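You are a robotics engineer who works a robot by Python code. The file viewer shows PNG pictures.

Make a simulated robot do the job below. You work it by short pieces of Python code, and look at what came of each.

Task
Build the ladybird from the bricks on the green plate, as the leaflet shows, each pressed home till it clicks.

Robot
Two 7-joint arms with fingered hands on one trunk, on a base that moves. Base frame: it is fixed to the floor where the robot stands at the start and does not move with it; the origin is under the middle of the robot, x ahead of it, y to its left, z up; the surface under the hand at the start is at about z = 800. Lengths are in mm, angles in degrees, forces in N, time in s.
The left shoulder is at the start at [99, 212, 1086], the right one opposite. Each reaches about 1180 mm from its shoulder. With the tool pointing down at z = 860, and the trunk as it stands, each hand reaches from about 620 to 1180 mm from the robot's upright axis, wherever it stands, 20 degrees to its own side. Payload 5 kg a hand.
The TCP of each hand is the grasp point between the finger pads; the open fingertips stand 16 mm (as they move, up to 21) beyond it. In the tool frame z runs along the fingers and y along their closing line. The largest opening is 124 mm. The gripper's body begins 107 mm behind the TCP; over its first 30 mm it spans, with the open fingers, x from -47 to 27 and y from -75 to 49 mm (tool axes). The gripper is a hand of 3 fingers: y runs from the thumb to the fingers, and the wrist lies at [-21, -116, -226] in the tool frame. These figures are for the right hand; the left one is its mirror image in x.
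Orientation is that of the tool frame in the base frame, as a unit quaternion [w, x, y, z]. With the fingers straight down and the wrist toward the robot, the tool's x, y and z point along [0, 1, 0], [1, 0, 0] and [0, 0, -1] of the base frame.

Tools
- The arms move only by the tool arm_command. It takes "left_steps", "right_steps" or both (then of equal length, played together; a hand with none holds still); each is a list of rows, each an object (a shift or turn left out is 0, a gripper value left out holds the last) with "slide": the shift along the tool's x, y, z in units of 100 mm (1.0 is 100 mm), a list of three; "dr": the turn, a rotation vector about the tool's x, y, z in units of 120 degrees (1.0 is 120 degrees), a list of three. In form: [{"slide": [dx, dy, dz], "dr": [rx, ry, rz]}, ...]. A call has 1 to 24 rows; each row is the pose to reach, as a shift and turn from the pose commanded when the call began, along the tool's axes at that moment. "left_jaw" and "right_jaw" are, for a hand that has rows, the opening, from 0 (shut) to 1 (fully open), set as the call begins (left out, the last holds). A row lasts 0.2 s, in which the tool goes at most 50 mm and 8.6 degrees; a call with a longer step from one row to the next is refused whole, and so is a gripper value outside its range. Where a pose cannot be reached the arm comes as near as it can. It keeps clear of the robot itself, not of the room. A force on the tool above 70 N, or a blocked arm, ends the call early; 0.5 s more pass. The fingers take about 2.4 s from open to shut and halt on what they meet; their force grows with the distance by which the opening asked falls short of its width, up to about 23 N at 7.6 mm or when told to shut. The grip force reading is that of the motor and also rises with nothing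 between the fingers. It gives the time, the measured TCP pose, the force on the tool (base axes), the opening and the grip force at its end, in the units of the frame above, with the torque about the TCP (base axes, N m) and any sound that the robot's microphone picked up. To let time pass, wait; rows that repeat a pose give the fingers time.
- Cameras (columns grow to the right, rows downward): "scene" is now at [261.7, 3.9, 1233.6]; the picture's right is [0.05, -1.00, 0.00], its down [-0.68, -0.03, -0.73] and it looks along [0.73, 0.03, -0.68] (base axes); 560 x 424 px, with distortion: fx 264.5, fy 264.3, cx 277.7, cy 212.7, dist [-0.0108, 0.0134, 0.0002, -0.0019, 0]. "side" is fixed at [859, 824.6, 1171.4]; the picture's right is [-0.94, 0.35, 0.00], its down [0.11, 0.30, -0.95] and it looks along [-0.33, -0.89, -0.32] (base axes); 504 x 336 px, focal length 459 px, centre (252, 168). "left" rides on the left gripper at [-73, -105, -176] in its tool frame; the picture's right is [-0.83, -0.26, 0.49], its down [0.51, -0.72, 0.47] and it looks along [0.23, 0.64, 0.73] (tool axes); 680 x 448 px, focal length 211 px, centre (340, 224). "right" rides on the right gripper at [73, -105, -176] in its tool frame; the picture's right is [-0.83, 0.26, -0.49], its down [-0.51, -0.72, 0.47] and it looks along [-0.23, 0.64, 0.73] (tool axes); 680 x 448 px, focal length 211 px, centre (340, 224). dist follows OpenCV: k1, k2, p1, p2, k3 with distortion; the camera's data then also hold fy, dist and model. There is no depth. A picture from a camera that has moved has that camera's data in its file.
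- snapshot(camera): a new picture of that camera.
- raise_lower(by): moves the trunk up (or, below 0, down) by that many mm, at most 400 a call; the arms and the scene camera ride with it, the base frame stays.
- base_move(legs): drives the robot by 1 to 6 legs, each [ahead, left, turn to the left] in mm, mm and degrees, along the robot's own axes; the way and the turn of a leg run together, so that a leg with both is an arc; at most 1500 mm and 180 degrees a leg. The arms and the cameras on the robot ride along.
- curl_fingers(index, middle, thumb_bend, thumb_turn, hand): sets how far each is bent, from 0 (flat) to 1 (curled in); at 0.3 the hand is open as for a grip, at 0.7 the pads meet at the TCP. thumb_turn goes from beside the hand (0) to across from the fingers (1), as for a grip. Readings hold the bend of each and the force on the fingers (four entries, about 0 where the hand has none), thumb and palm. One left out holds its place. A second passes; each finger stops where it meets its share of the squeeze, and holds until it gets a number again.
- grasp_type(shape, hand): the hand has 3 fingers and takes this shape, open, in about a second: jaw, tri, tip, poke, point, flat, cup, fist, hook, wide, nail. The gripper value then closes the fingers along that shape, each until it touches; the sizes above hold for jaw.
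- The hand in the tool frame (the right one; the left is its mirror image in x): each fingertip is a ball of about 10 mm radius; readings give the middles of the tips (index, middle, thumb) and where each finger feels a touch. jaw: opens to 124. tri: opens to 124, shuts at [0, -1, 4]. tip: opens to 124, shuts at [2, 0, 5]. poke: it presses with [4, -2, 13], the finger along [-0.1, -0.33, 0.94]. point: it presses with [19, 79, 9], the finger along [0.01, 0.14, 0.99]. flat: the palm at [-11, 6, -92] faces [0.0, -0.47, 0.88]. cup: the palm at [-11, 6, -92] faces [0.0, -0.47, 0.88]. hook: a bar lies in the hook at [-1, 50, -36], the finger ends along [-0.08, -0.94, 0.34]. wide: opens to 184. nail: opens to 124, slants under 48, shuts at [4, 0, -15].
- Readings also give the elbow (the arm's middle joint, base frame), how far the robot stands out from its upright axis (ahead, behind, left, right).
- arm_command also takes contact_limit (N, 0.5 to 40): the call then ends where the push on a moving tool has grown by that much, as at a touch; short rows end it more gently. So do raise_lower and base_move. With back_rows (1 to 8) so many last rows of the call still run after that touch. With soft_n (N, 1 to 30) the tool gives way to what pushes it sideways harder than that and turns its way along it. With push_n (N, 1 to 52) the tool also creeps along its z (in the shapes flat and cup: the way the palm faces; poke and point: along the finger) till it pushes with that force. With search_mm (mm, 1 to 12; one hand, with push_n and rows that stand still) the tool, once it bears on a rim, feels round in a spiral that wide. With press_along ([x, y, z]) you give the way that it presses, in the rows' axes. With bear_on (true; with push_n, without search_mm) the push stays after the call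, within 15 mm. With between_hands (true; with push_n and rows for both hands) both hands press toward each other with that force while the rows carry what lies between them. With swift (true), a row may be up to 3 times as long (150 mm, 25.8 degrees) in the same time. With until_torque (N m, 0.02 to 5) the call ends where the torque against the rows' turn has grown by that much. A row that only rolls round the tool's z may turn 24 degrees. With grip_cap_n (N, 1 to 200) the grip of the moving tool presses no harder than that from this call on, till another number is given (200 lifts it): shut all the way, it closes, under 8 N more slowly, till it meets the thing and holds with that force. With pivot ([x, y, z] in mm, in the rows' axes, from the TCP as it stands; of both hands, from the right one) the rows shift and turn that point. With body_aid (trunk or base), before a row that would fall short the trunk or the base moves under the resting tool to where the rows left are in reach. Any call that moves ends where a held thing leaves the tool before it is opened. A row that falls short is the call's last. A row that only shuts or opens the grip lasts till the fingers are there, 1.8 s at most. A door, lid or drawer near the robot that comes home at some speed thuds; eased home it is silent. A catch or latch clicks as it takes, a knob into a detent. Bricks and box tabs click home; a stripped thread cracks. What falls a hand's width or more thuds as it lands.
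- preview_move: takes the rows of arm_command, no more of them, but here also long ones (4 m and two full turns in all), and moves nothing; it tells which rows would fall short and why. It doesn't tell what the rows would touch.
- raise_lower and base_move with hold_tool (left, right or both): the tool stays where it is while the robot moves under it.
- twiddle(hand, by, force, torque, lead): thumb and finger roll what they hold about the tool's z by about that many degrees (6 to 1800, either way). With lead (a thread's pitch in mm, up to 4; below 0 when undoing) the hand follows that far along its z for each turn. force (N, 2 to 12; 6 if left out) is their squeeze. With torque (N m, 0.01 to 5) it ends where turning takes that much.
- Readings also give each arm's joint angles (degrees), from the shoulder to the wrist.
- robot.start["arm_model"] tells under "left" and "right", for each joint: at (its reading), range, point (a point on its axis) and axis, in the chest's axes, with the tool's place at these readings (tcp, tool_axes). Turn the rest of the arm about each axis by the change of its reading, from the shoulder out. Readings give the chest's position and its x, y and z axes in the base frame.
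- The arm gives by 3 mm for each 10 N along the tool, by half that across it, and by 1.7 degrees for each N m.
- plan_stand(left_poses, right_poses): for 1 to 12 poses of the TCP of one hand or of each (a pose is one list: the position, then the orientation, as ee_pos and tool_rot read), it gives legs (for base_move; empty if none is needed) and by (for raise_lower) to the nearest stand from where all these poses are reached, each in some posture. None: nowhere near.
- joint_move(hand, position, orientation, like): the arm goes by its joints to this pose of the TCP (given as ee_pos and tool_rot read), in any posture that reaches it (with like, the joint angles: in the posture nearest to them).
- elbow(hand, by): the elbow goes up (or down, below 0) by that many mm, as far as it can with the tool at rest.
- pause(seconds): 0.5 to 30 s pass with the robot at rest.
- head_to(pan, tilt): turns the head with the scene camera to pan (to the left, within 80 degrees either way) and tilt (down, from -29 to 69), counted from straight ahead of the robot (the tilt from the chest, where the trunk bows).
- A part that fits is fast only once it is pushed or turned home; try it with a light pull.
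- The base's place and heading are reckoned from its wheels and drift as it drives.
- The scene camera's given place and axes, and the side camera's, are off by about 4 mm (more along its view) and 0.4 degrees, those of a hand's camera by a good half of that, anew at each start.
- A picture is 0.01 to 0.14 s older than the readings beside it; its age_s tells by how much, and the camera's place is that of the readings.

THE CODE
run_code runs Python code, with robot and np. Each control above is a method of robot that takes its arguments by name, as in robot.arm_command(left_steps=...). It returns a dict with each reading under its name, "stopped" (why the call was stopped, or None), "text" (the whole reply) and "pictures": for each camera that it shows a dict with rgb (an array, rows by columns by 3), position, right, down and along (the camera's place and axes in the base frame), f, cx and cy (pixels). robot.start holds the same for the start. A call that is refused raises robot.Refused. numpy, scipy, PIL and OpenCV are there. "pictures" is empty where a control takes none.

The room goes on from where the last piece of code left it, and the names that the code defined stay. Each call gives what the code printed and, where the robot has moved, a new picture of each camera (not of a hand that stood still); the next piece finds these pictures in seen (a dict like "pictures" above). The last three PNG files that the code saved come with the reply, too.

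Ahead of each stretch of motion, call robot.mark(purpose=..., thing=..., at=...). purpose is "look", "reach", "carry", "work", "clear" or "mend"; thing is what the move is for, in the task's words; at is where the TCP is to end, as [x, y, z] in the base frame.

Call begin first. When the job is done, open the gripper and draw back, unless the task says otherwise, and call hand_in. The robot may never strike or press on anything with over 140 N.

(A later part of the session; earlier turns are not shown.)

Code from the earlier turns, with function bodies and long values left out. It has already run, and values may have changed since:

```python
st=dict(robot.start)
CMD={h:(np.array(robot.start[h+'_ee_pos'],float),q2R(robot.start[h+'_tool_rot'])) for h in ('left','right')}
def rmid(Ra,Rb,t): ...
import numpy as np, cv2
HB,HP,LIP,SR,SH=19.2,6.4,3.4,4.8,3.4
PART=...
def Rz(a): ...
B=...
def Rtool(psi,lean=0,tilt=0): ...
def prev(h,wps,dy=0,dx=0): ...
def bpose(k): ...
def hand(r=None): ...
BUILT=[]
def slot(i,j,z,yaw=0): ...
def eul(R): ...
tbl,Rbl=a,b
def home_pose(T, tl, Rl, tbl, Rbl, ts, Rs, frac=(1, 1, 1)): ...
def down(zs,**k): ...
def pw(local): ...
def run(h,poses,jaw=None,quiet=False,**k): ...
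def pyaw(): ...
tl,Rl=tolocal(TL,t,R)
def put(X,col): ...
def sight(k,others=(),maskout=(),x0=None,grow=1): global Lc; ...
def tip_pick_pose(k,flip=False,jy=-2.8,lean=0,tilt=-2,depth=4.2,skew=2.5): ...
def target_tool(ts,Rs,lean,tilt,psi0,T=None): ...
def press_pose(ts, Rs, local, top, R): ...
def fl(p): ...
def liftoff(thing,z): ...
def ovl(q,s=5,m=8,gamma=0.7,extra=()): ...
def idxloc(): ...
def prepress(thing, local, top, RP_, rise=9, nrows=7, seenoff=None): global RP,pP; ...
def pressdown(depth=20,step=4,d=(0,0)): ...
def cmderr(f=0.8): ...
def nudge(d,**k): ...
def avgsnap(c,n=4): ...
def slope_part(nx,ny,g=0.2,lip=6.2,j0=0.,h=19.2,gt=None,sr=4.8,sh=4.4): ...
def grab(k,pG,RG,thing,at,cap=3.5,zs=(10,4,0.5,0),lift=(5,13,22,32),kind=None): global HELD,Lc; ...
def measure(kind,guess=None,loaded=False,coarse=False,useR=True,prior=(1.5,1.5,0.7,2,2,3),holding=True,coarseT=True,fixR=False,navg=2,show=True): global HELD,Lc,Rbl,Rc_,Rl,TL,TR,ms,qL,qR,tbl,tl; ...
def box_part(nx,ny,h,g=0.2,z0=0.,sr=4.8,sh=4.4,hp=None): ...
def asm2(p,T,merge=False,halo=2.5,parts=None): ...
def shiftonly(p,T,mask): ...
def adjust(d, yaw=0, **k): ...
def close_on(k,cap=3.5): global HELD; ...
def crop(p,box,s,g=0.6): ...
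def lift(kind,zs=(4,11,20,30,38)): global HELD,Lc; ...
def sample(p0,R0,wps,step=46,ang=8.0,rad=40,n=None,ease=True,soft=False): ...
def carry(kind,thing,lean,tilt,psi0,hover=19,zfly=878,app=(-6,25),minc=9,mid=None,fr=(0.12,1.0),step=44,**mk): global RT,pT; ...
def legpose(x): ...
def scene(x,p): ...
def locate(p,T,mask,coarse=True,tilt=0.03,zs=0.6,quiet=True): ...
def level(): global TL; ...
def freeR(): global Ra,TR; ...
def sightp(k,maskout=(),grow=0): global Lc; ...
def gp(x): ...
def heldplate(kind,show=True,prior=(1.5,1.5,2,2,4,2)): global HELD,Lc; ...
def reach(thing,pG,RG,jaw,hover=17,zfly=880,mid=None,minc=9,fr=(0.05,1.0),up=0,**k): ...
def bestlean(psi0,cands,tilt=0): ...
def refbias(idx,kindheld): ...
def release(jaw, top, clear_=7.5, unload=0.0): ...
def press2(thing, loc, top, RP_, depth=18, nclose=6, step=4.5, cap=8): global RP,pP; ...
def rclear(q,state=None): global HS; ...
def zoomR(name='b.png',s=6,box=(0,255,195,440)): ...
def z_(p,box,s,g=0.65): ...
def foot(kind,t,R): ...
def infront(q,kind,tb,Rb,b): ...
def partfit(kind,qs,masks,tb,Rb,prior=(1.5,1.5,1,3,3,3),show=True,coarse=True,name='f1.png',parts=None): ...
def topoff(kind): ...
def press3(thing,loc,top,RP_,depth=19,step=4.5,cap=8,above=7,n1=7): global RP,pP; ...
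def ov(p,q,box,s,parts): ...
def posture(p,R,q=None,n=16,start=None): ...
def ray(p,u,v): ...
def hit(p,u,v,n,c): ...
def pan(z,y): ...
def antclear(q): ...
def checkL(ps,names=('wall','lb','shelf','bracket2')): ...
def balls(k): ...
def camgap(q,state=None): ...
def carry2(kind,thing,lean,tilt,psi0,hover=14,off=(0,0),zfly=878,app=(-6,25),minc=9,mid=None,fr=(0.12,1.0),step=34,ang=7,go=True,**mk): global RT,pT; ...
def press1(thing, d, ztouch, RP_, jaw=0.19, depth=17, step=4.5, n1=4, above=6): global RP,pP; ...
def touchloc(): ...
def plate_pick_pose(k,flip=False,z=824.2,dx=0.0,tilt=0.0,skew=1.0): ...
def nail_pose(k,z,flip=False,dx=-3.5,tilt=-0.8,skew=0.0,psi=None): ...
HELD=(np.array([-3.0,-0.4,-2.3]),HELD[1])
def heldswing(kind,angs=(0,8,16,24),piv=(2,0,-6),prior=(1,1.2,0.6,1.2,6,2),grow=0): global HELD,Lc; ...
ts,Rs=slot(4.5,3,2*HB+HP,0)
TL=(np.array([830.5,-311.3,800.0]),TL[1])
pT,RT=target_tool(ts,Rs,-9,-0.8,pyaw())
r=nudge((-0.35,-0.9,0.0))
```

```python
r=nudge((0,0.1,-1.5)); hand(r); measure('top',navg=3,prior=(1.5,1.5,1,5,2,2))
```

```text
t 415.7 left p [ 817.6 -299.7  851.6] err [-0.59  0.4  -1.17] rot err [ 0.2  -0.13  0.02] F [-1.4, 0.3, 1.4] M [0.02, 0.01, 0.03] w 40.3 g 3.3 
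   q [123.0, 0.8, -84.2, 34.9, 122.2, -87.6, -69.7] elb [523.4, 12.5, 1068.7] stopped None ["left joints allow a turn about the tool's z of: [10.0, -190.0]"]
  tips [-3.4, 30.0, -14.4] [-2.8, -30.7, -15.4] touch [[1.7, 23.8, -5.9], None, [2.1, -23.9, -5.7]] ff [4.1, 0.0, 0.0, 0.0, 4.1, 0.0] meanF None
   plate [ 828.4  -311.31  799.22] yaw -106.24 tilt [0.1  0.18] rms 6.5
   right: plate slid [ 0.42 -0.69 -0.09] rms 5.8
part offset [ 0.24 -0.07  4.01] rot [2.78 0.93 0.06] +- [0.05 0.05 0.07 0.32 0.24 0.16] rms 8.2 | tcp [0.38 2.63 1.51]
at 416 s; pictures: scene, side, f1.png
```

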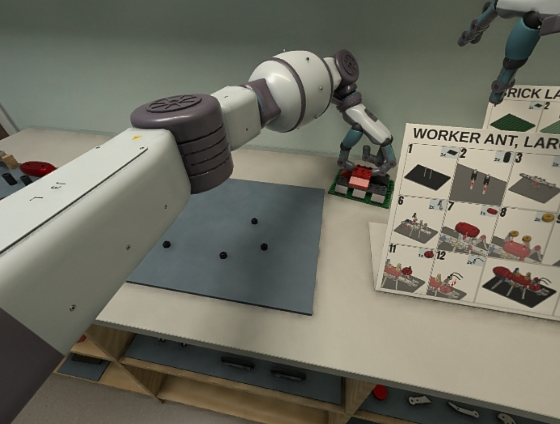

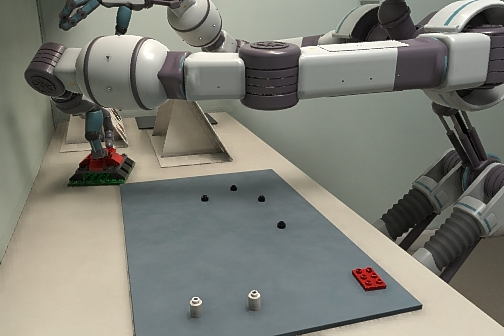

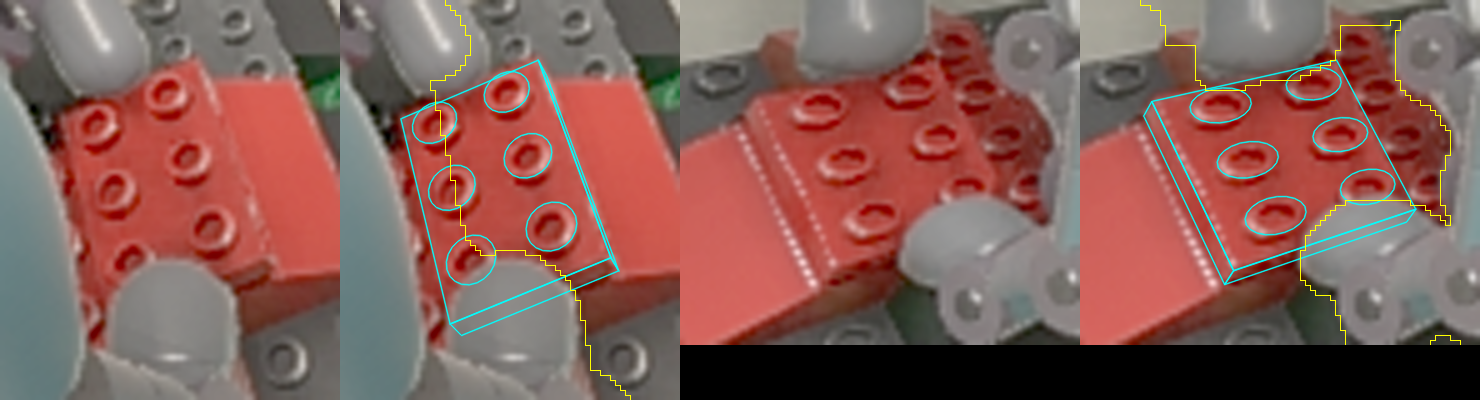

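```python
robot.mark(purpose='work',thing='red 2x3 plate (first)',at=fl(pw(ts)+[0,0,8]))
p0,R0=CMD['left']; r=run('left',[(p0+[0,0,0.4],R0)],jaw=0.372,quiet=True); hand(r)
r=run('left',[(p0+[0,0,z],R0) for z in (4,11,18)],quiet=True)
measure('top',guess=(tbl,Rbl),holding=False,navg=3,prior=(1.5,1.5,1,4,2,2))
```

```text
tips [-3.1, 33.1, -14.7] [-2.9, -33.8, -14.4] touch None ff [0.0, 0.0, 0.1, 0.1, 0.0, 0.1] meanF None
   plate [ 827.75 -311.8   799.45] yaw -106.31 tilt [0.11 0.18] rms 6.5
   right: plate slid [ 0.05  0.02 -0.04] rms 5.7
part offset [ 0.37 -0.2   3.91] rot [1.98 0.59 0.01] +- [0.04 0.05 0.07 0.3  0.2  0.14] rms 7.8 | tcp [ 0.59  2.87 19.54]
at 418 s; pictures: scene, left, side, f1.png
```

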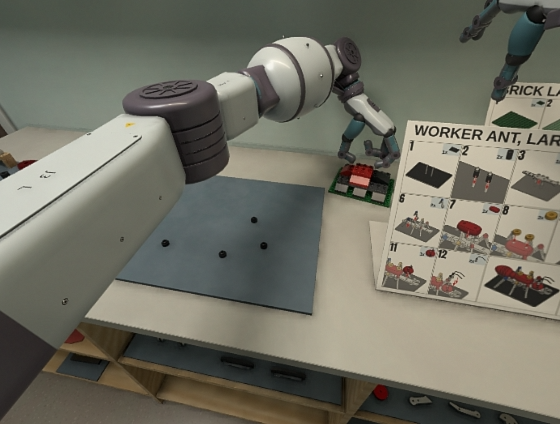

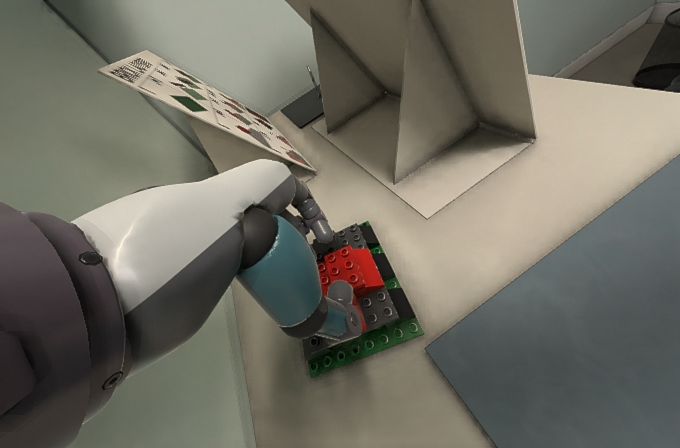

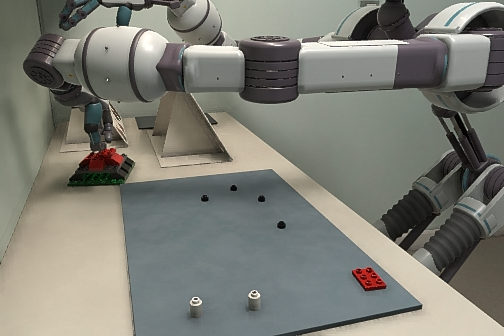

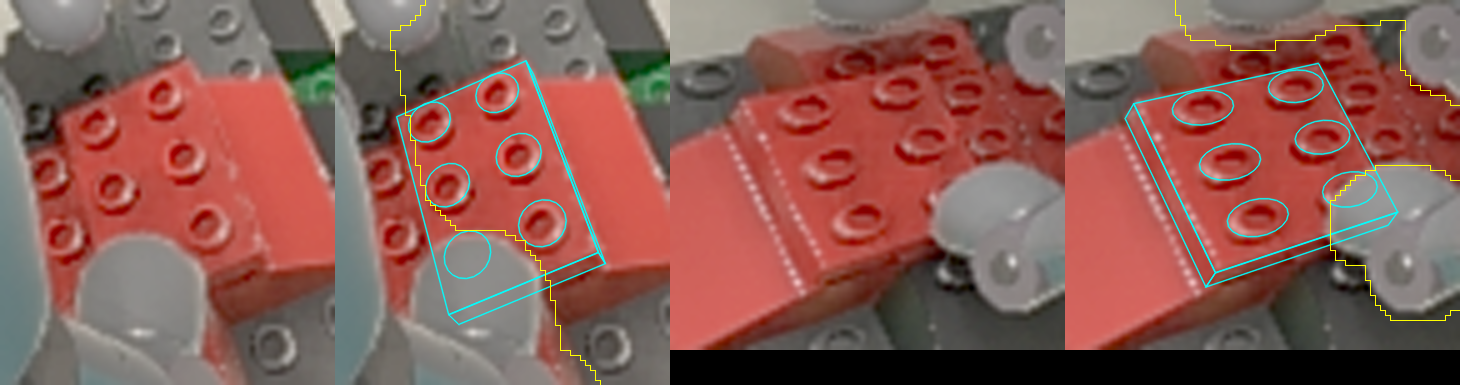

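```python
p0,R0=CMD['left']; R1=Rtool(pyaw(),-5,-0.8); Rw=Rz(pyaw()); c=p0+Rw@np.array([0.5,1.0,0])
ps=[(p0+(c-p0)*f+[0,0,z],rmid(R0,R1,f)) for f,z in ((0.3,0),(0.6,-0.5),(0.9,-1.5),(1,-3),(1,-4))]
r=run('left',ps,jaw=0.0,grip_cap_n=14); hand(r)
if r['left_grip_width']<4:
    r=run('left',[(c+[0,0,z],R1) for z in (-8,-12,-16,-20)]); hand(r); measure('top',guess=(tbl-[0,0,1],Rs),holding=False,navg=2,prior=(1.5,1.5,2,4,3,2)); touchloc()
```

```text
t 419.3 left p [ 819.6 -302.1  865.4] err [ 0.59 -1.24 -1.37] rot err [ 0.08 -0.03 -0.  ] F [-0.3, 0.1, -0.1] M [-0.01, -0.01, 0.02] w 14.5 g 0.0 
   q [125.1, 5.2, -86.0, 44.1, 123.0, -81.5, -67.8] elb [524.6, 53.0, 1077.2] stopped None ["left joints allow a turn about the tool's z of: [20.0, -200.0]"]
  tips [-6.4, 14.3, -14.2] [-2.3, -21.4, -15.2] touch None ff [0.0, 0.1, 0.0, 0.0, 0.0, 0.1] meanF None
at 419 s; pictures: scene, left, side
```

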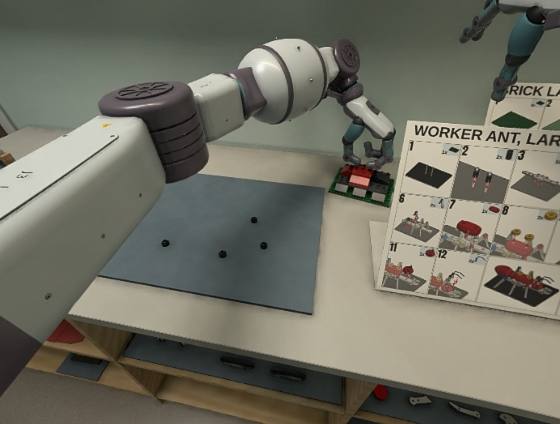

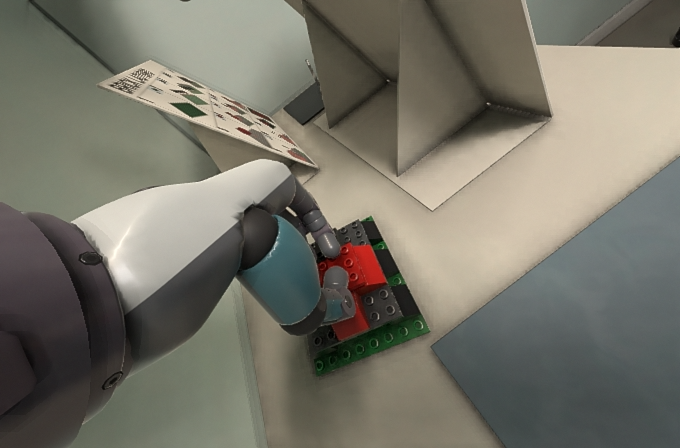

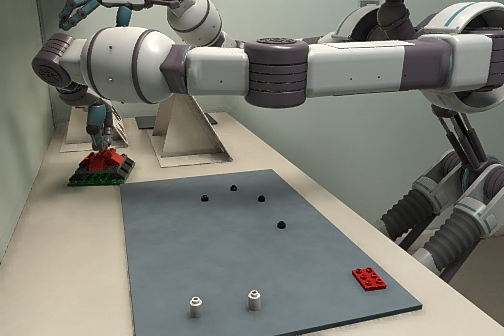

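```python
r=run('left',[(c+[0,0,z],R1) for z in (-5.5,-8,-12,-16,-20)]); hand(r); measure('top',guess=(tbl-[0,0,1],Rs),holding=False,navg=2,prior=(1.5,1.5,2,4,3,2)); touchloc()
```

```text
t 421.1 left p [ 818.5 -301.6  856.8] err [-0.51 -0.74  6.03] rot err [-0.06 -0.24  0.12] F [-1.7, 0.8, 13.0] M [-0.02, 0.05, 0.03] w 0.0 g 13.8 
   q [124.2, 5.0, -85.6, 43.6, 122.4, -81.3, -68.3] elb [525.3, 50.2, 1069.2] stopped None ["left joints allow a turn about the tool's z of: [20.0, -200.0]"]
  tips [-7.9, 5.6, -16.0] [-2.9, -8.8, -17.5] touch None ff [0.0, 0.0, 0.0, 0.1, 0.0, 0.0] meanF None
   plate [ 827.62 -311.85  799.9 ] yaw -106.26 tilt [0.08 0.12] rms 6.3
   right: plate slid [ 0.4  -2.04  0.11] rms 5.7
part offset [ 0.74 -0.85  1.18] rot [-3.74  0.52  0.33] +- [0.11 0.08 0.17 0.67 0.42 0.25] rms 8.1 | tcp [1.43 4.29 5.56]
at 421 s; pictures: scene, left, side, f1.png
```

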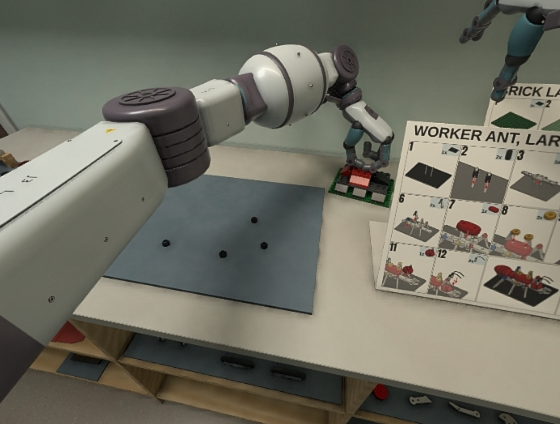

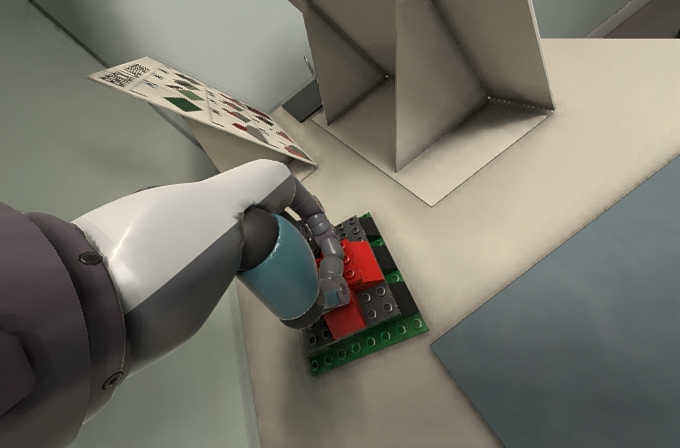

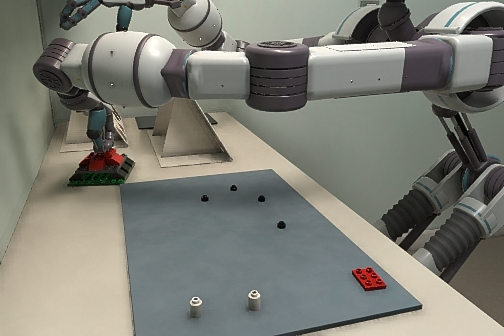

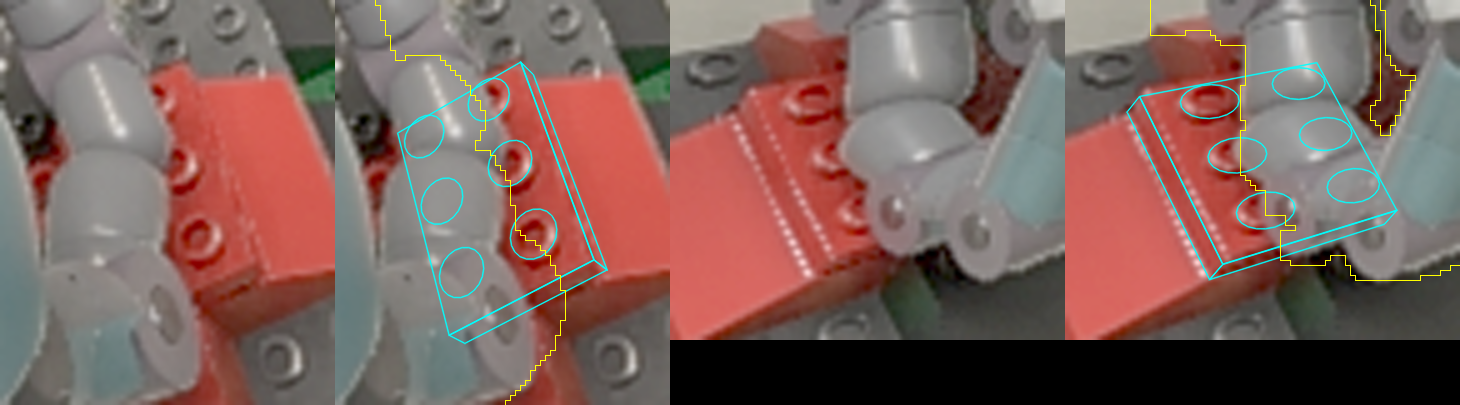

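```python
R2=Rtool(pyaw(),-1,-0.8)
r=run('left',[(c+Rw@np.array([0,-1.0*f,z]),rmid(R1,R2,f)) for f,z in ((0.35,-23),(0.7,-26.5),(1,-30))]); hand(r); measure('top',guess=(ts+[0,0,1],Rs),holding=False,navg=2,prior=(1.5,1.5,2,4,3,2)); touchloc()
```

```text
t 422.1 left p [ 817.8 -302.5  854.4] err [-0.25 -1.92 13.63] rot err [-0.13  0.18  0.28] F [5.9, -1.9, 24.2] M [0.02, 0.37, 0.01] w 0.0 g 13.7 
   q [123.7, 7.8, -85.3, 49.4, 120.6, -76.8, -67.6] elb [522.2, 72.4, 1064.6] stopped None ["left joints allow a turn about the tool's z of: [30.0, -210.0]", 'heard: click']
  tips [-8.1, 4.2, -16.8] [-1.4, -8.9, -19.1] touch None ff [0.0, 0.0, 0.0, 0.0, 0.0, 0.0] meanF None
   plate [ 827.33 -311.75  800.24] yaw -106.27 tilt [0.09 0.13] rms 6.1
   right: plate slid [-0.21  0.28 -0.01] rms 5.8
part offset [-0.09  0.42  1.16] rot [6.22 1.17 0.06] +- [0.09 0.07 0.15 0.52 0.37 0.2 ] rms 8.0 | tcp [1.83 4.26 2.71]
at 422 s; pictures: scene, left, side, f1.png
```

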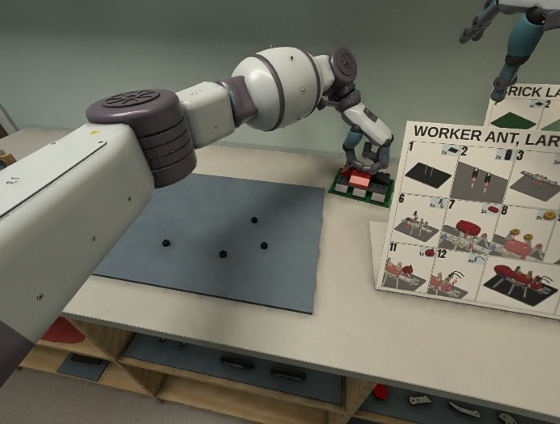

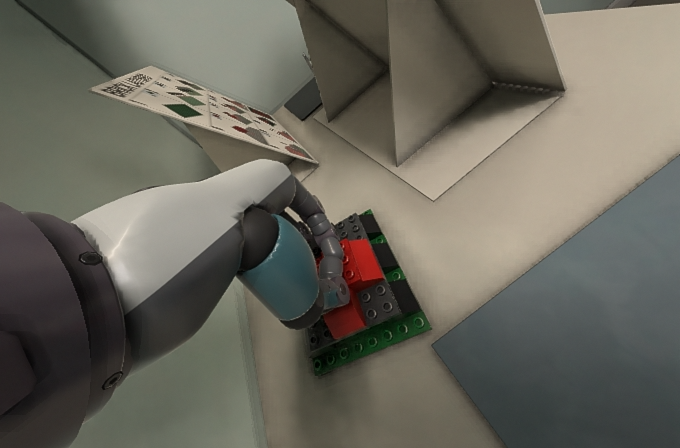

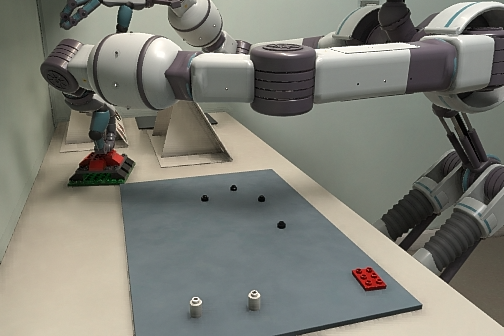

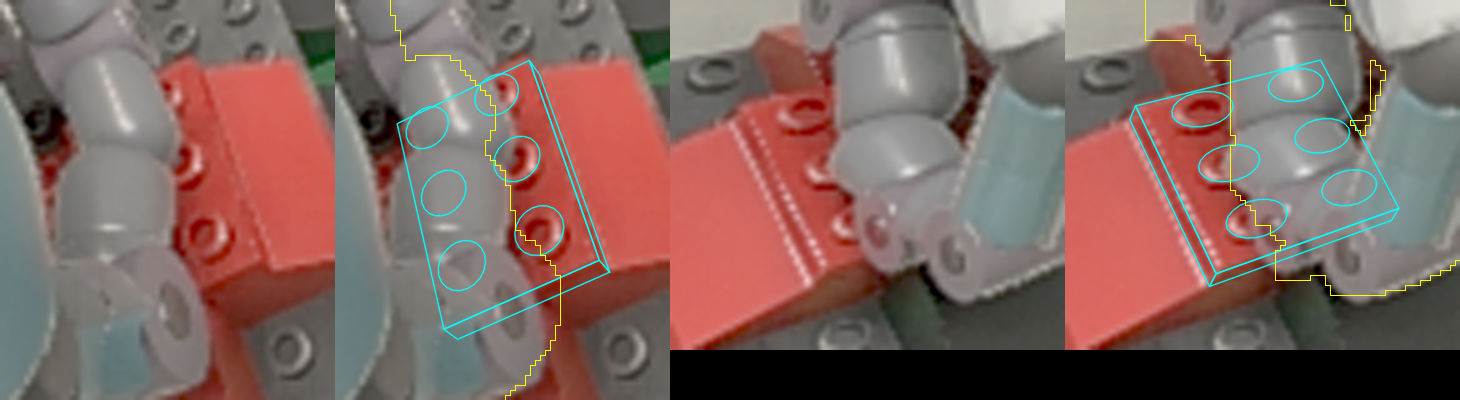

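```python
BUILT.append(('top',ts,Rs))
def nail_pose(k,z,flip=False,dx=-3.5,tilt=-0.8,skew=0.0,psi=None,lean=0,ym=None):
    t,Rb=bpose(k); R=Rtool((B[k][3]+(180 if flip else 0) if psi is None else psi)+skew,lean,tilt); tips=np.array(st['left_fingertips'])
    p=t-R@np.array([dx,0.5*(tips[0,1]+tips[2,1]) if ym is None else ym,-5]); p[2]=z; return p,R
pG,RG=nail_pose('top2',804.0,dx=0.5,ym=-0.4); print(pG)
p0,R0=CMD['left']; t_=prev('left',[(p0+[0,0,45],R0),(pG+[0,0,50],RG),(pG,RG)]); print(t_)
if t_.startswith('every'):
    r=liftoff('red 2x3 plate (first)',872); print(r['stopped'],CMD['left'][0])
    r=reach('red 2x3 plate (second)',pG,RG,0.375,hover=14,zfly=880,fr=(0.05,0.97))
    if r: sightp('top2'); balls('top2'); freeR(); zoomR()
```

```text
[500.14 339.71 804.  ]
every row is in reach
left fingertips at the last pose, as now bent (base frame): [[491.0, 336.0, 820.0], [512.0, 340.0, 874.0], [499.0, 348.0, 822.0]]
None [ 818.05 -300.58  872.  ]
18 rows {'lb': (202, 5), 'wall': (75, 10), 'shelf': (202, 14), 'bracket2': (125, 10), 'ant': (135, 8)} right arm 175 elbow z 1073 q [117.  88. -86. 101. 127. -83. -89.] q6max 86 ikerr 0.0
t 427.2 left p [498.7 339.1 817.3] err [-1.44 -0.61 -0.7 ] rot err [-0.13 -0.16  0.25] F [0.0, -0.7, -1.0] M [-0.01, 0.0, 0.02] w 47.6 g 0.1 
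   q [114.0, 87.9, -83.0, 101.2, 126.7, -82.7, -88.8] elb [103.0, 522.8, 1081.4] stopped None ["left joints allow a turn about the tool's z of: [110.0, -230.0]"]
  tips [-2.3, 32.5, -15.5] [-3.1, -34.2, -16.9] touch None ff [0.0, 0.0, 0.0, 0.0, 0.0, 0.0] meanF None
top2 [501.42 338.22 806.56 -98.12] was [500.7 340.1 -98.4] rms 6.2 tool-cmd [-0.52 -0.74 -0.51]
  balls in part [array([31.7, -4.2, 26.5]), array([-35. ,  -5. ,  26.8])]
   plate [ 826.84 -316.79  801.13] yaw -106.98 tilt [0.34 0.34] rms 5.9
at 427 s; pictures: scene, left, side, f1.png, b.png
```

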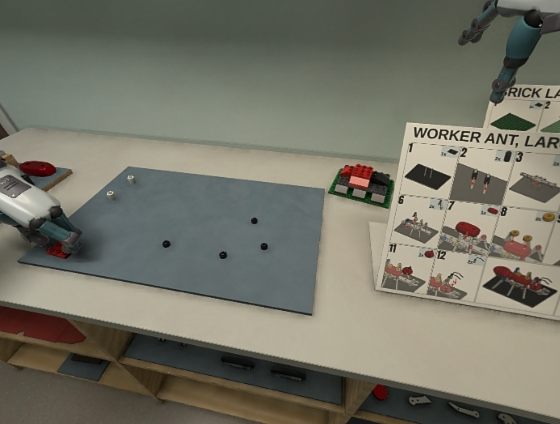

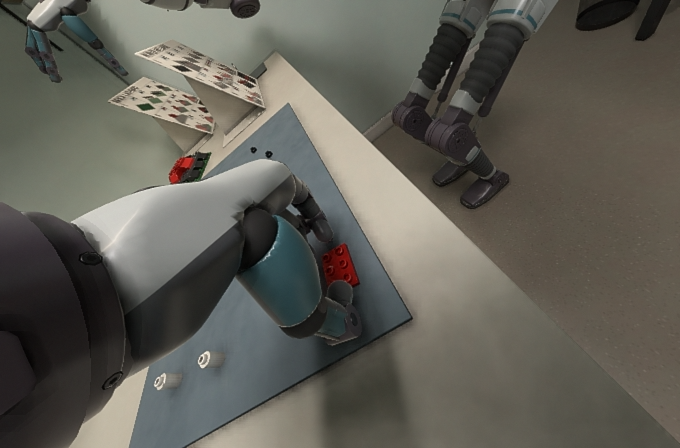

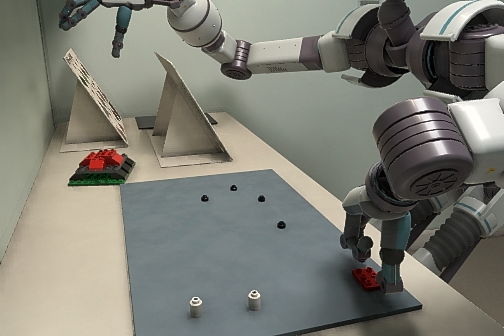

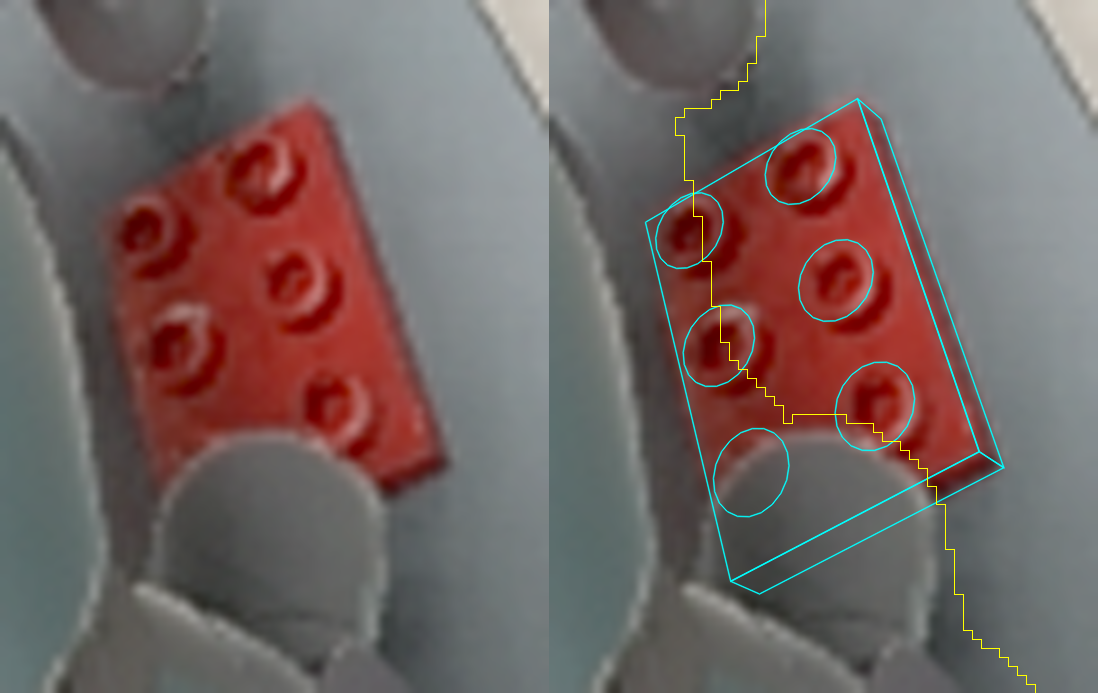

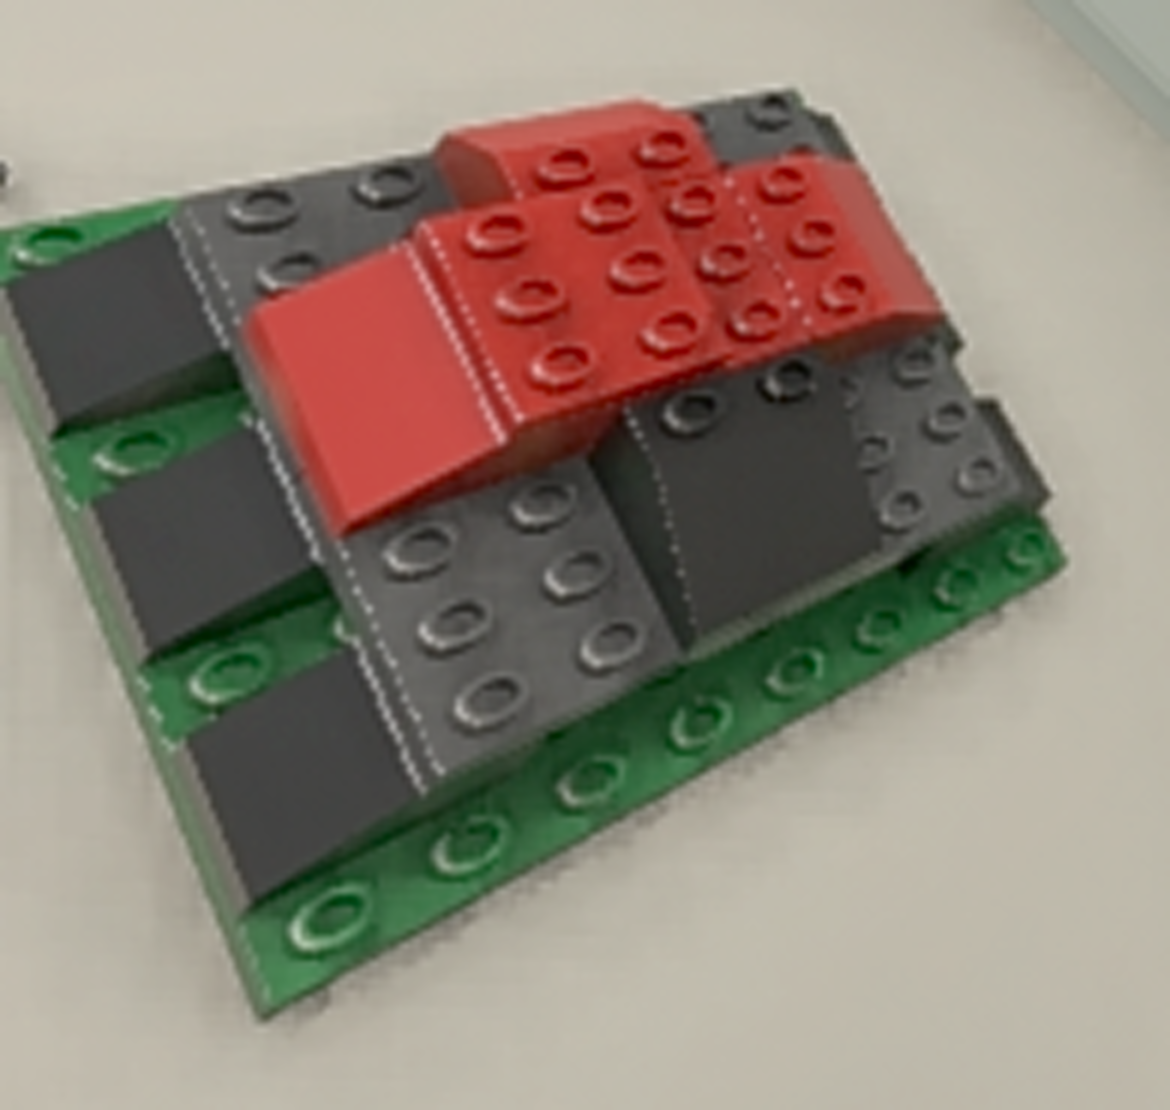

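```python
p0,R0=CMD['left']; Rb=bpose('top2')[1]; d=Rb@np.array([1.65,1.2,0])
r=run('left',[(p0+d*f-[0,0,z],R0) for f,z in ((0.7,3),(1,6))]); hand(r); sightp('top2'); balls('top2')
```

```text
t 428.1 left p [500.7 336.3 812.8] err [-0.39 -1.61  0.8 ] rot err [-0.02 -0.17  0.25] F [0.4, -0.9, 0.8] M [-0.01, 0.01, -0.02] w 47.6 g 0.1 
   q [113.5, 87.7, -83.2, 101.2, 126.5, -82.0, -89.0] elb [103.4, 520.3, 1077.7] stopped None ["left joints allow a turn about the tool's z of: [110.0, -230.0]"]
  tips [-2.3, 32.5, -15.5] [-3.1, -34.2, -16.9] touch None ff [0.0, 0.0, 0.1, 0.0, 0.0, 0.0] meanF None
top2 [501.54 337.89 806.67 -98.27] was [501.4 338.2 -98.1] rms 6.1 tool-cmd [-0.19 -0.8  -0.04]
  balls in part [array([33.1, -2.8, 20.9]), array([-33.6,  -3.7,  21.4])]
at 428 s; pictures: scene, left, side, f1.png
```

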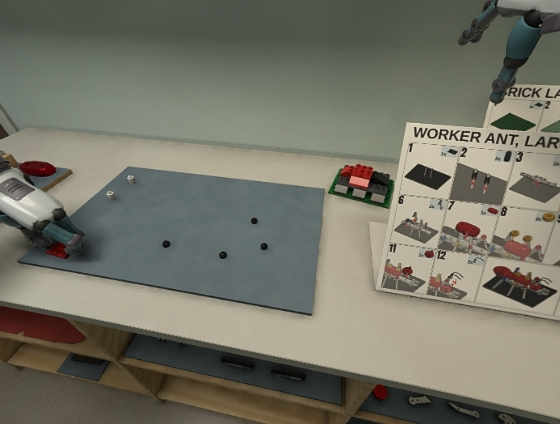

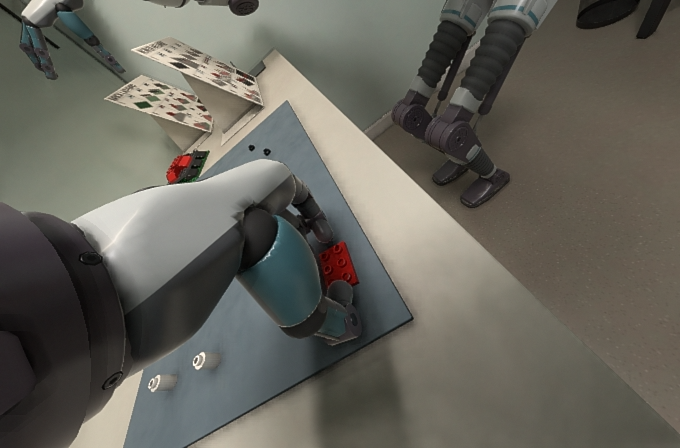

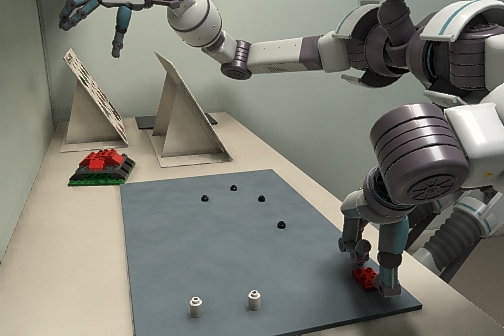

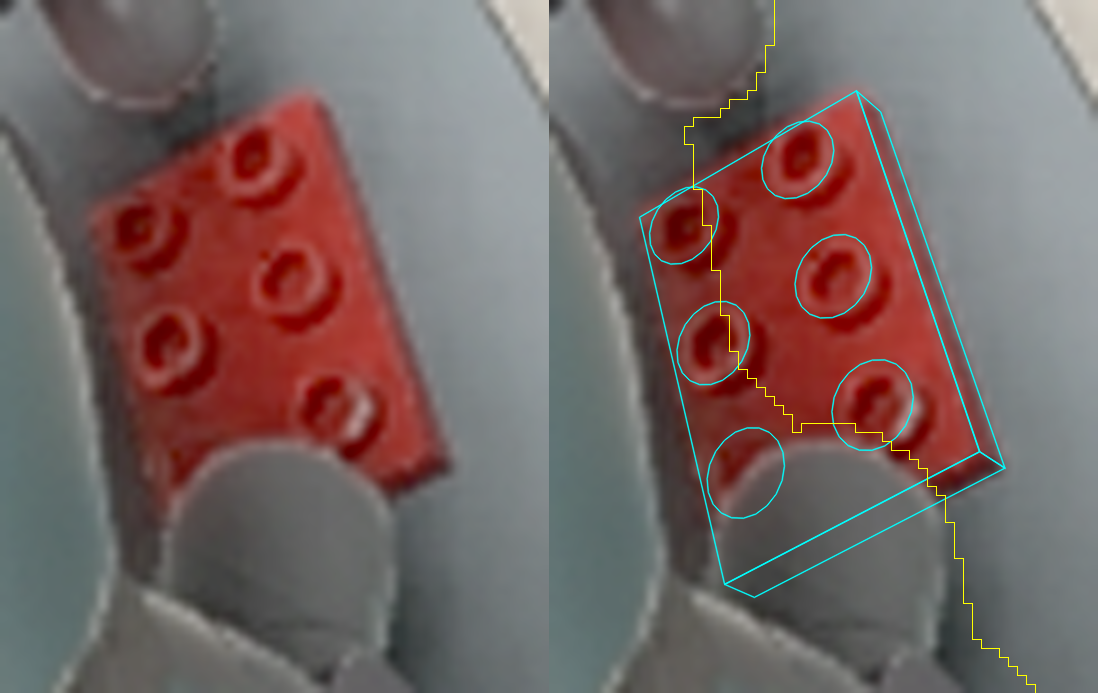

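```python
p0,R0=CMD['left']; r=run('left',[(p0-[0,0,z],R0) for z in (3.5,6.5,8)]); hand(r); sightp('top2'); balls('top2')
```

```text
t 429.2 left p [500.1 337.3 804. ] err [-0.99 -0.61  0.  ] rot err [-0.02 -0.17  0.25] F [1.9, -0.7, 0.1] M [0.03, 0.0, 0.04] w 47.6 g 0.1 
   q [112.8, 87.4, -83.4, 100.9, 126.3, -81.4, -89.6] elb [103.3, 519.7, 1077.6] stopped None ["left joints allow a turn about the tool's z of: [110.0, -230.0]"]
  tips [-2.3, 32.5, -15.5] [-3.1, -34.2, -16.9] touch None ff [0.2, 0.0, 0.0, 0.0, 0.0, 0.0] meanF None
top2 [500.76 337.05 806.44 -98.24] was [501.5 337.9 -98.3] rms 5.9 tool-cmd [-0.22 -1.04 -0.29]
  balls in part [array([32.4, -2.2, 12.7]), array([-34.3,  -3. ,  13.1])]
at 429 s; pictures: scene, left, side, f1.png
```

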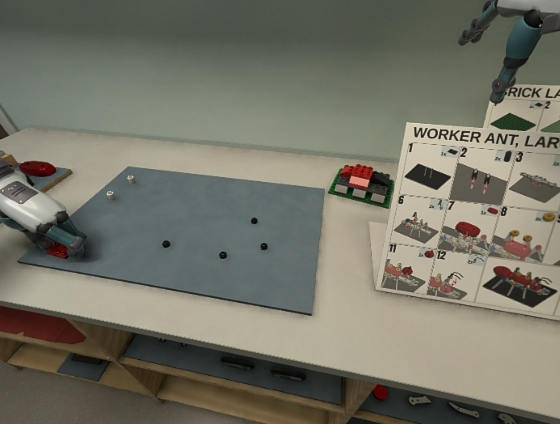

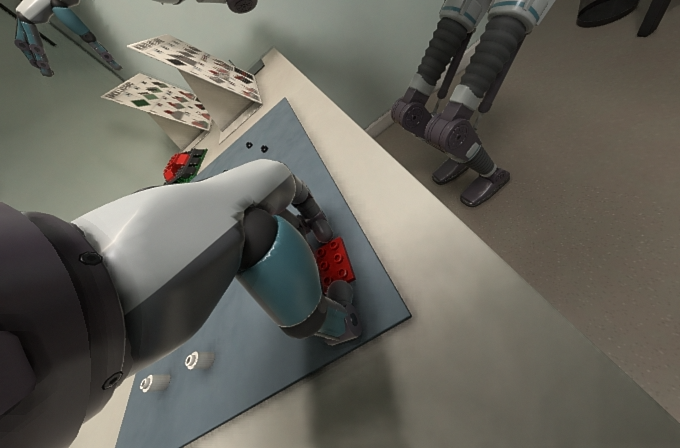

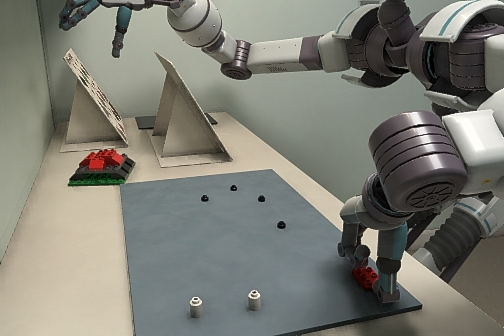

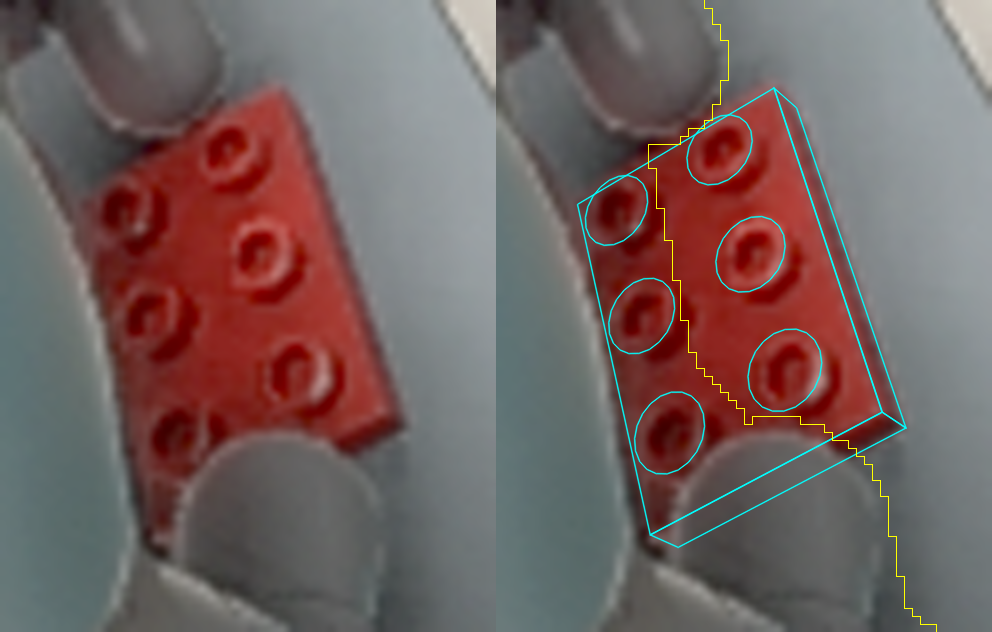

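```python
r,mid=close_on('top2',3.5); balls('top2'); H0=HELD
ts,Rs=slot(4.5,5,2*HB+HP,0)
ff=r['left_finger forces']
if min(ff[0],ff[4])>2 and 37<r['left_grip_width']<45:
    robot.mark(purpose='carry',thing='red 2x3 plate (second)',at=fl(pw(ts)+[0,0,4]))
    p0,R0=CMD['left']; r=run('left',[(p0+[0,0,z],R0) for z in (1.5,4,8,14,21)]); hand(r)
    heldswing('top',angs=(0,8,16))
```

```text
t 430.3 left p [499.5 336.  803.4] err [-1.59 -1.91 -0.6 ] rot err [-0.02 -0.17  0.25] F [0.6, 0.4, 1.2] M [0.0, 0.03, -0.04] w 41.6 g 3.6 
   q [112.9, 87.5, -83.4, 101.0, 126.3, -81.4, -89.6] elb [101.4, 522.5, 1076.2] stopped None ["left joints allow a turn about the tool's z of: [110.0, -230.0]"]
  tips [-4.0, 30.8, -15.3] [-3.0, -30.8, -17.2] touch [[-3.8, 23.7, -9.6], None, [-0.3, -23.3, -7.6]] ff [3.4, 0.0, 0.1, 0.1, 3.3, 0.0] meanF [-0.04, 0.09, 0.64]
held at [ 0.25 -0.58 -3.61] tips mid [ -3.5    0.   -16.25] apart 61.6
  balls in part [array([31.2, -4.2, 12.2]), array([-30.4,  -3.3,  13.1])]
t 431.8 left p [499.8 336.2 823. ] err [-1.29 -1.71 -2.  ] rot err [-0.02 -0.17  0.25] F [-0.3, 0.4, -1.2] M [-0.01, -0.03, 0.03] w 41.0 g 3.2 
   q [113.6, 87.9, -81.8, 101.5, 126.7, -83.1, -88.1] elb [101.7, 521.2, 1080.2] stopped None ["left joints allow a turn about the tool's z of: [110.0, -190.0]"]
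  tips [-2.7, 31.0, -14.3] [-3.0, -30.8, -17.2] touch [[2.5, 24.2, -6.6], None, [2.0, -23.2, -6.1]] ff [2.8, 0.0, 0.0, 0.0, 2.7, 0.1] meanF None
0 [-0.6  1.3  0.1  0.5 12.  -0.7] angle 12.0 rms 7.61
8 [-0.2  1.9  0.5 -0.   5.3 -0.5] angle 13.3 rms 7.69
16 [-0.   0.9  0.3 -0.6  8.  -0.6] angle 24.0 rms 8.89
HELD [ 0.22  0.72 -3.16] [  9.33  -9.78 -96.95]
at 432 s; pictures: scene, left, side, a.png
```

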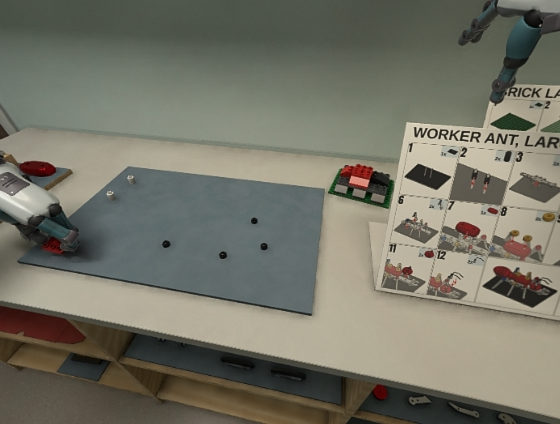

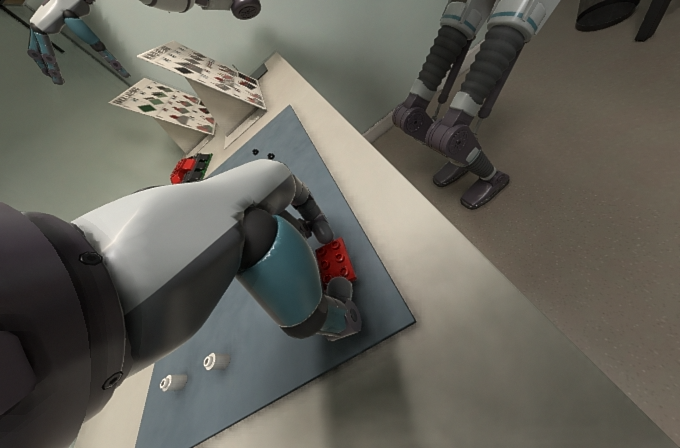

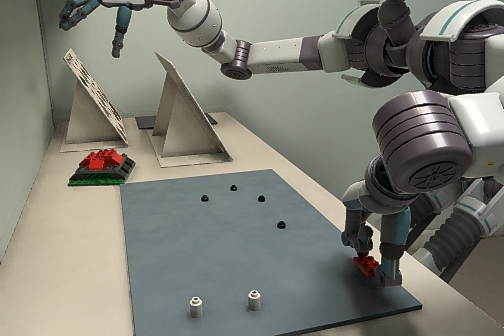

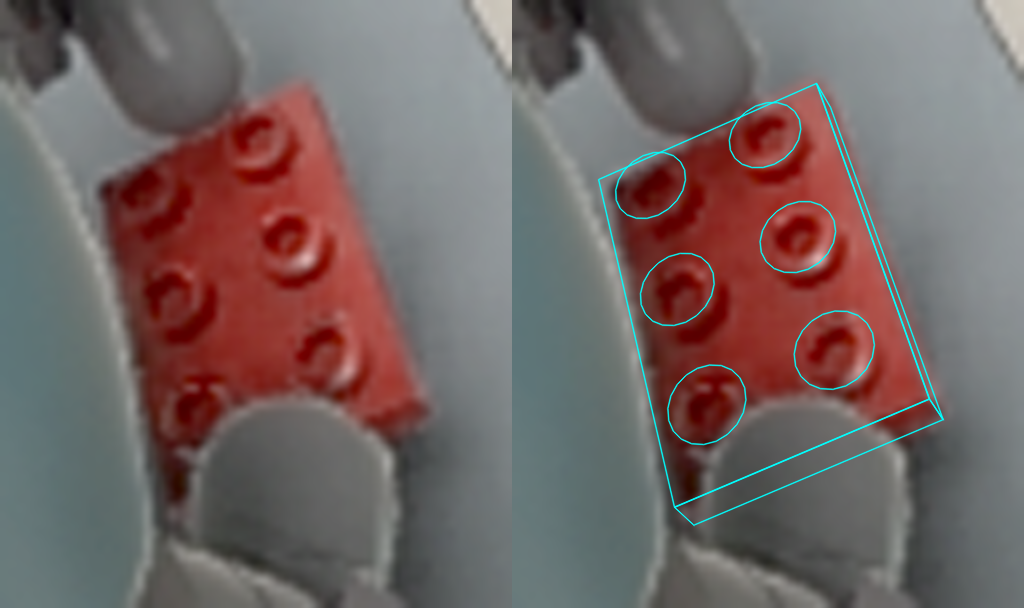

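```python
TL=(np.array([827.6,-311.7,800.0]),TL[1])
for l in (-8,-6,-4): carry2('top','',l,-0.8,pyaw(),hover=18,off=(0,2),app=(-6,20),zfly=884,fr=(0.1,1.0),step=36,go=False)
```

```text
target [ 844.77 -307.66  848.09] [ 3.79  0.64 -0.02]
25 rows {'lb': (170, 5), 'wall': (5, 10), 'shelf': (199, 14), 'bracket2': (92, 10), 'ant': (118, 14)} right arm 151 elbow z 1064 q [125.  -9. -83.  15. 121. -93. -79.] q6max 93 ikerr 0.2
NOT RUN
target [ 844.87 -307.69  848.07] [ 5.79  0.62 -0.03]
25 rows {'lb': (171, 5), 'wall': (13, 10), 'shelf': (199, 14), 'bracket2': (98, 10), 'ant': (131, 14)} right arm 151 elbow z 1064 q [124.  -4. -82.  25. 120. -89. -76.] q6max 89 ikerr 0.1
NOT RUN
target [ 844.98 -307.73  848.06] [ 7.79  0.59 -0.04]
25 rows {'lb': (172, 5), 'wall': (20, 10), 'shelf': (200, 14), 'bracket2': (103, 10), 'ant': (138, 14)} right arm 151 elbow z 1064 q [124.  -1. -82.  31. 120. -86. -75.] q6max 86 ikerr 0.2
NOT RUN
at 432 s; pictures: none, as the robot has not moved
```

```python
import inspect
print(CMD['left'][0],HELD[0],eul(CMD['left'][1]@HELD[1]))
ts,Rs=slot(4.5,5,2*HB+HP,0)
print(ts,pw(ts),pyaw())
r=carry2('top','red 2x3 plate (second)',-4,-0.8,pyaw(),hover=18,off=(0,2),app=(-6,20),zfly=884,fr=(0.1,1.0),step=39,go=False)
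print(prev('left',[(pT+[0,0,18],RT),(pT,RT)]))
for k,t_,R_ in BUILT: print(k,t_,round(eul(R_)[2]))
print(PART['top'])
```

```text
[501.09 337.91 825.  ] [ 0.22  0.72 -3.16] [  9.25  -9.63 -97.18]
[-8.  16.  51.2] [ 845.2 -308.5  851.2] -106.2683716922862
target [ 844.98 -307.73  848.06] [ 7.79  0.59 -0.04]
23 rows {'lb': (172, 5), 'wall': (20, 10), 'shelf': (199, 14), 'bracket2': (94, 10), 'ant': (138, 14)} right arm 151 elbow z 1064 q [124.  -1. -82.  31. 120. -86. -74.] q6max 86 ikerr 0.3
NOT RUN
every row is in reach
left fingertips at the last pose, as now bent (base frame): [[834.0, -338.0, 863.0], [863.0, -309.0, 911.0], [853.0, -278.0, 864.0]]
leg [48.  48.   6.4] 0
leg [ 0.  48.   6.4] 0
leg [-48.   48.    6.4] 0
leg [ 48.  -48.    6.4] 180
leg [  0.  -48.    6.4] 180
leg [-48.  -48.    6.4] 180
grey [32.   0.  25.6] 90
grey [-32.    0.   25.6] 90
brick [-8.  0. 32.] 0
side [ -8. -32.  32.] 180
side [-8. 32. 32.] 0
head [40.  0. 32.] -90
tail [-48.   0.  32.] 90
top [ -8.  -16.   51.2] 0
{'faces': [(array([[-23.85, -15.85,   0.  ],
       [-23.85,  15.85,   0.  ],
       [-23.85,  15.85,   6.  ],
       [-23.85, -15.85,   6.  ]]), array([-1.,  0.,  0.])), (array([[ 23.85, -15.85,   0.  ],
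       [ 23.85,  15.85,   0.  ],
       [ 23.85,  15.85,   6.  ],
       [ 23.85, -15.85,   6.  ]]), array([1., 0., 0.])), (array([[-23.85, -15.85,   0.  ],
       [ 23.85, -15.85,   0.  ],
       [ 23.85, -15.85,   6.  ],
       [-23.85, -15.85,   6.  ]]), array([ 0., -1.,  0.])), (array([[-23.85,  15.85,   0.  ],
       [ 23.85,  15.85,   0.  ],
       [ 23.85,  15.85,   6.  ],
       [-23.85,  15.85,   6.  ]]), array([0., 1., 0.])), (array([[-23.85, -15.85,   0.  ],
       [ 23.85, -15.85,   0.  ],
       [ 23.85,  15.85,   0.  ],
       [-23.85,  15.85,   0.  ]]), array([ 0.,  0., -1.])), (array([[-23.85, -15.85,   6.  ],
       [ 23.85, -15.85,   6.  ],
       [ 23.85,  15.85,   6.  ],
       [-23.85,  15.85,   6.  ]]), array([0., 0., 1.]))], 'cyl': [(-16.0, -8.0, 6.0, 4.8, 4.7), (-16.0, 8.0, 6.0, 4.8, 4.7), (0.0, -8.0, 6.0, 4.8, 4.7), (0.0, 8.0, 6.0, 4.8, 4.7), (16.0, -8.0, 6.0, 4.8, 4.7), (16.0, 8.0, 6.0, 4.8, 4.7)], 'h': 6.4, 'size': (48, 32)}
at 432 s; pictures: scene, side
```

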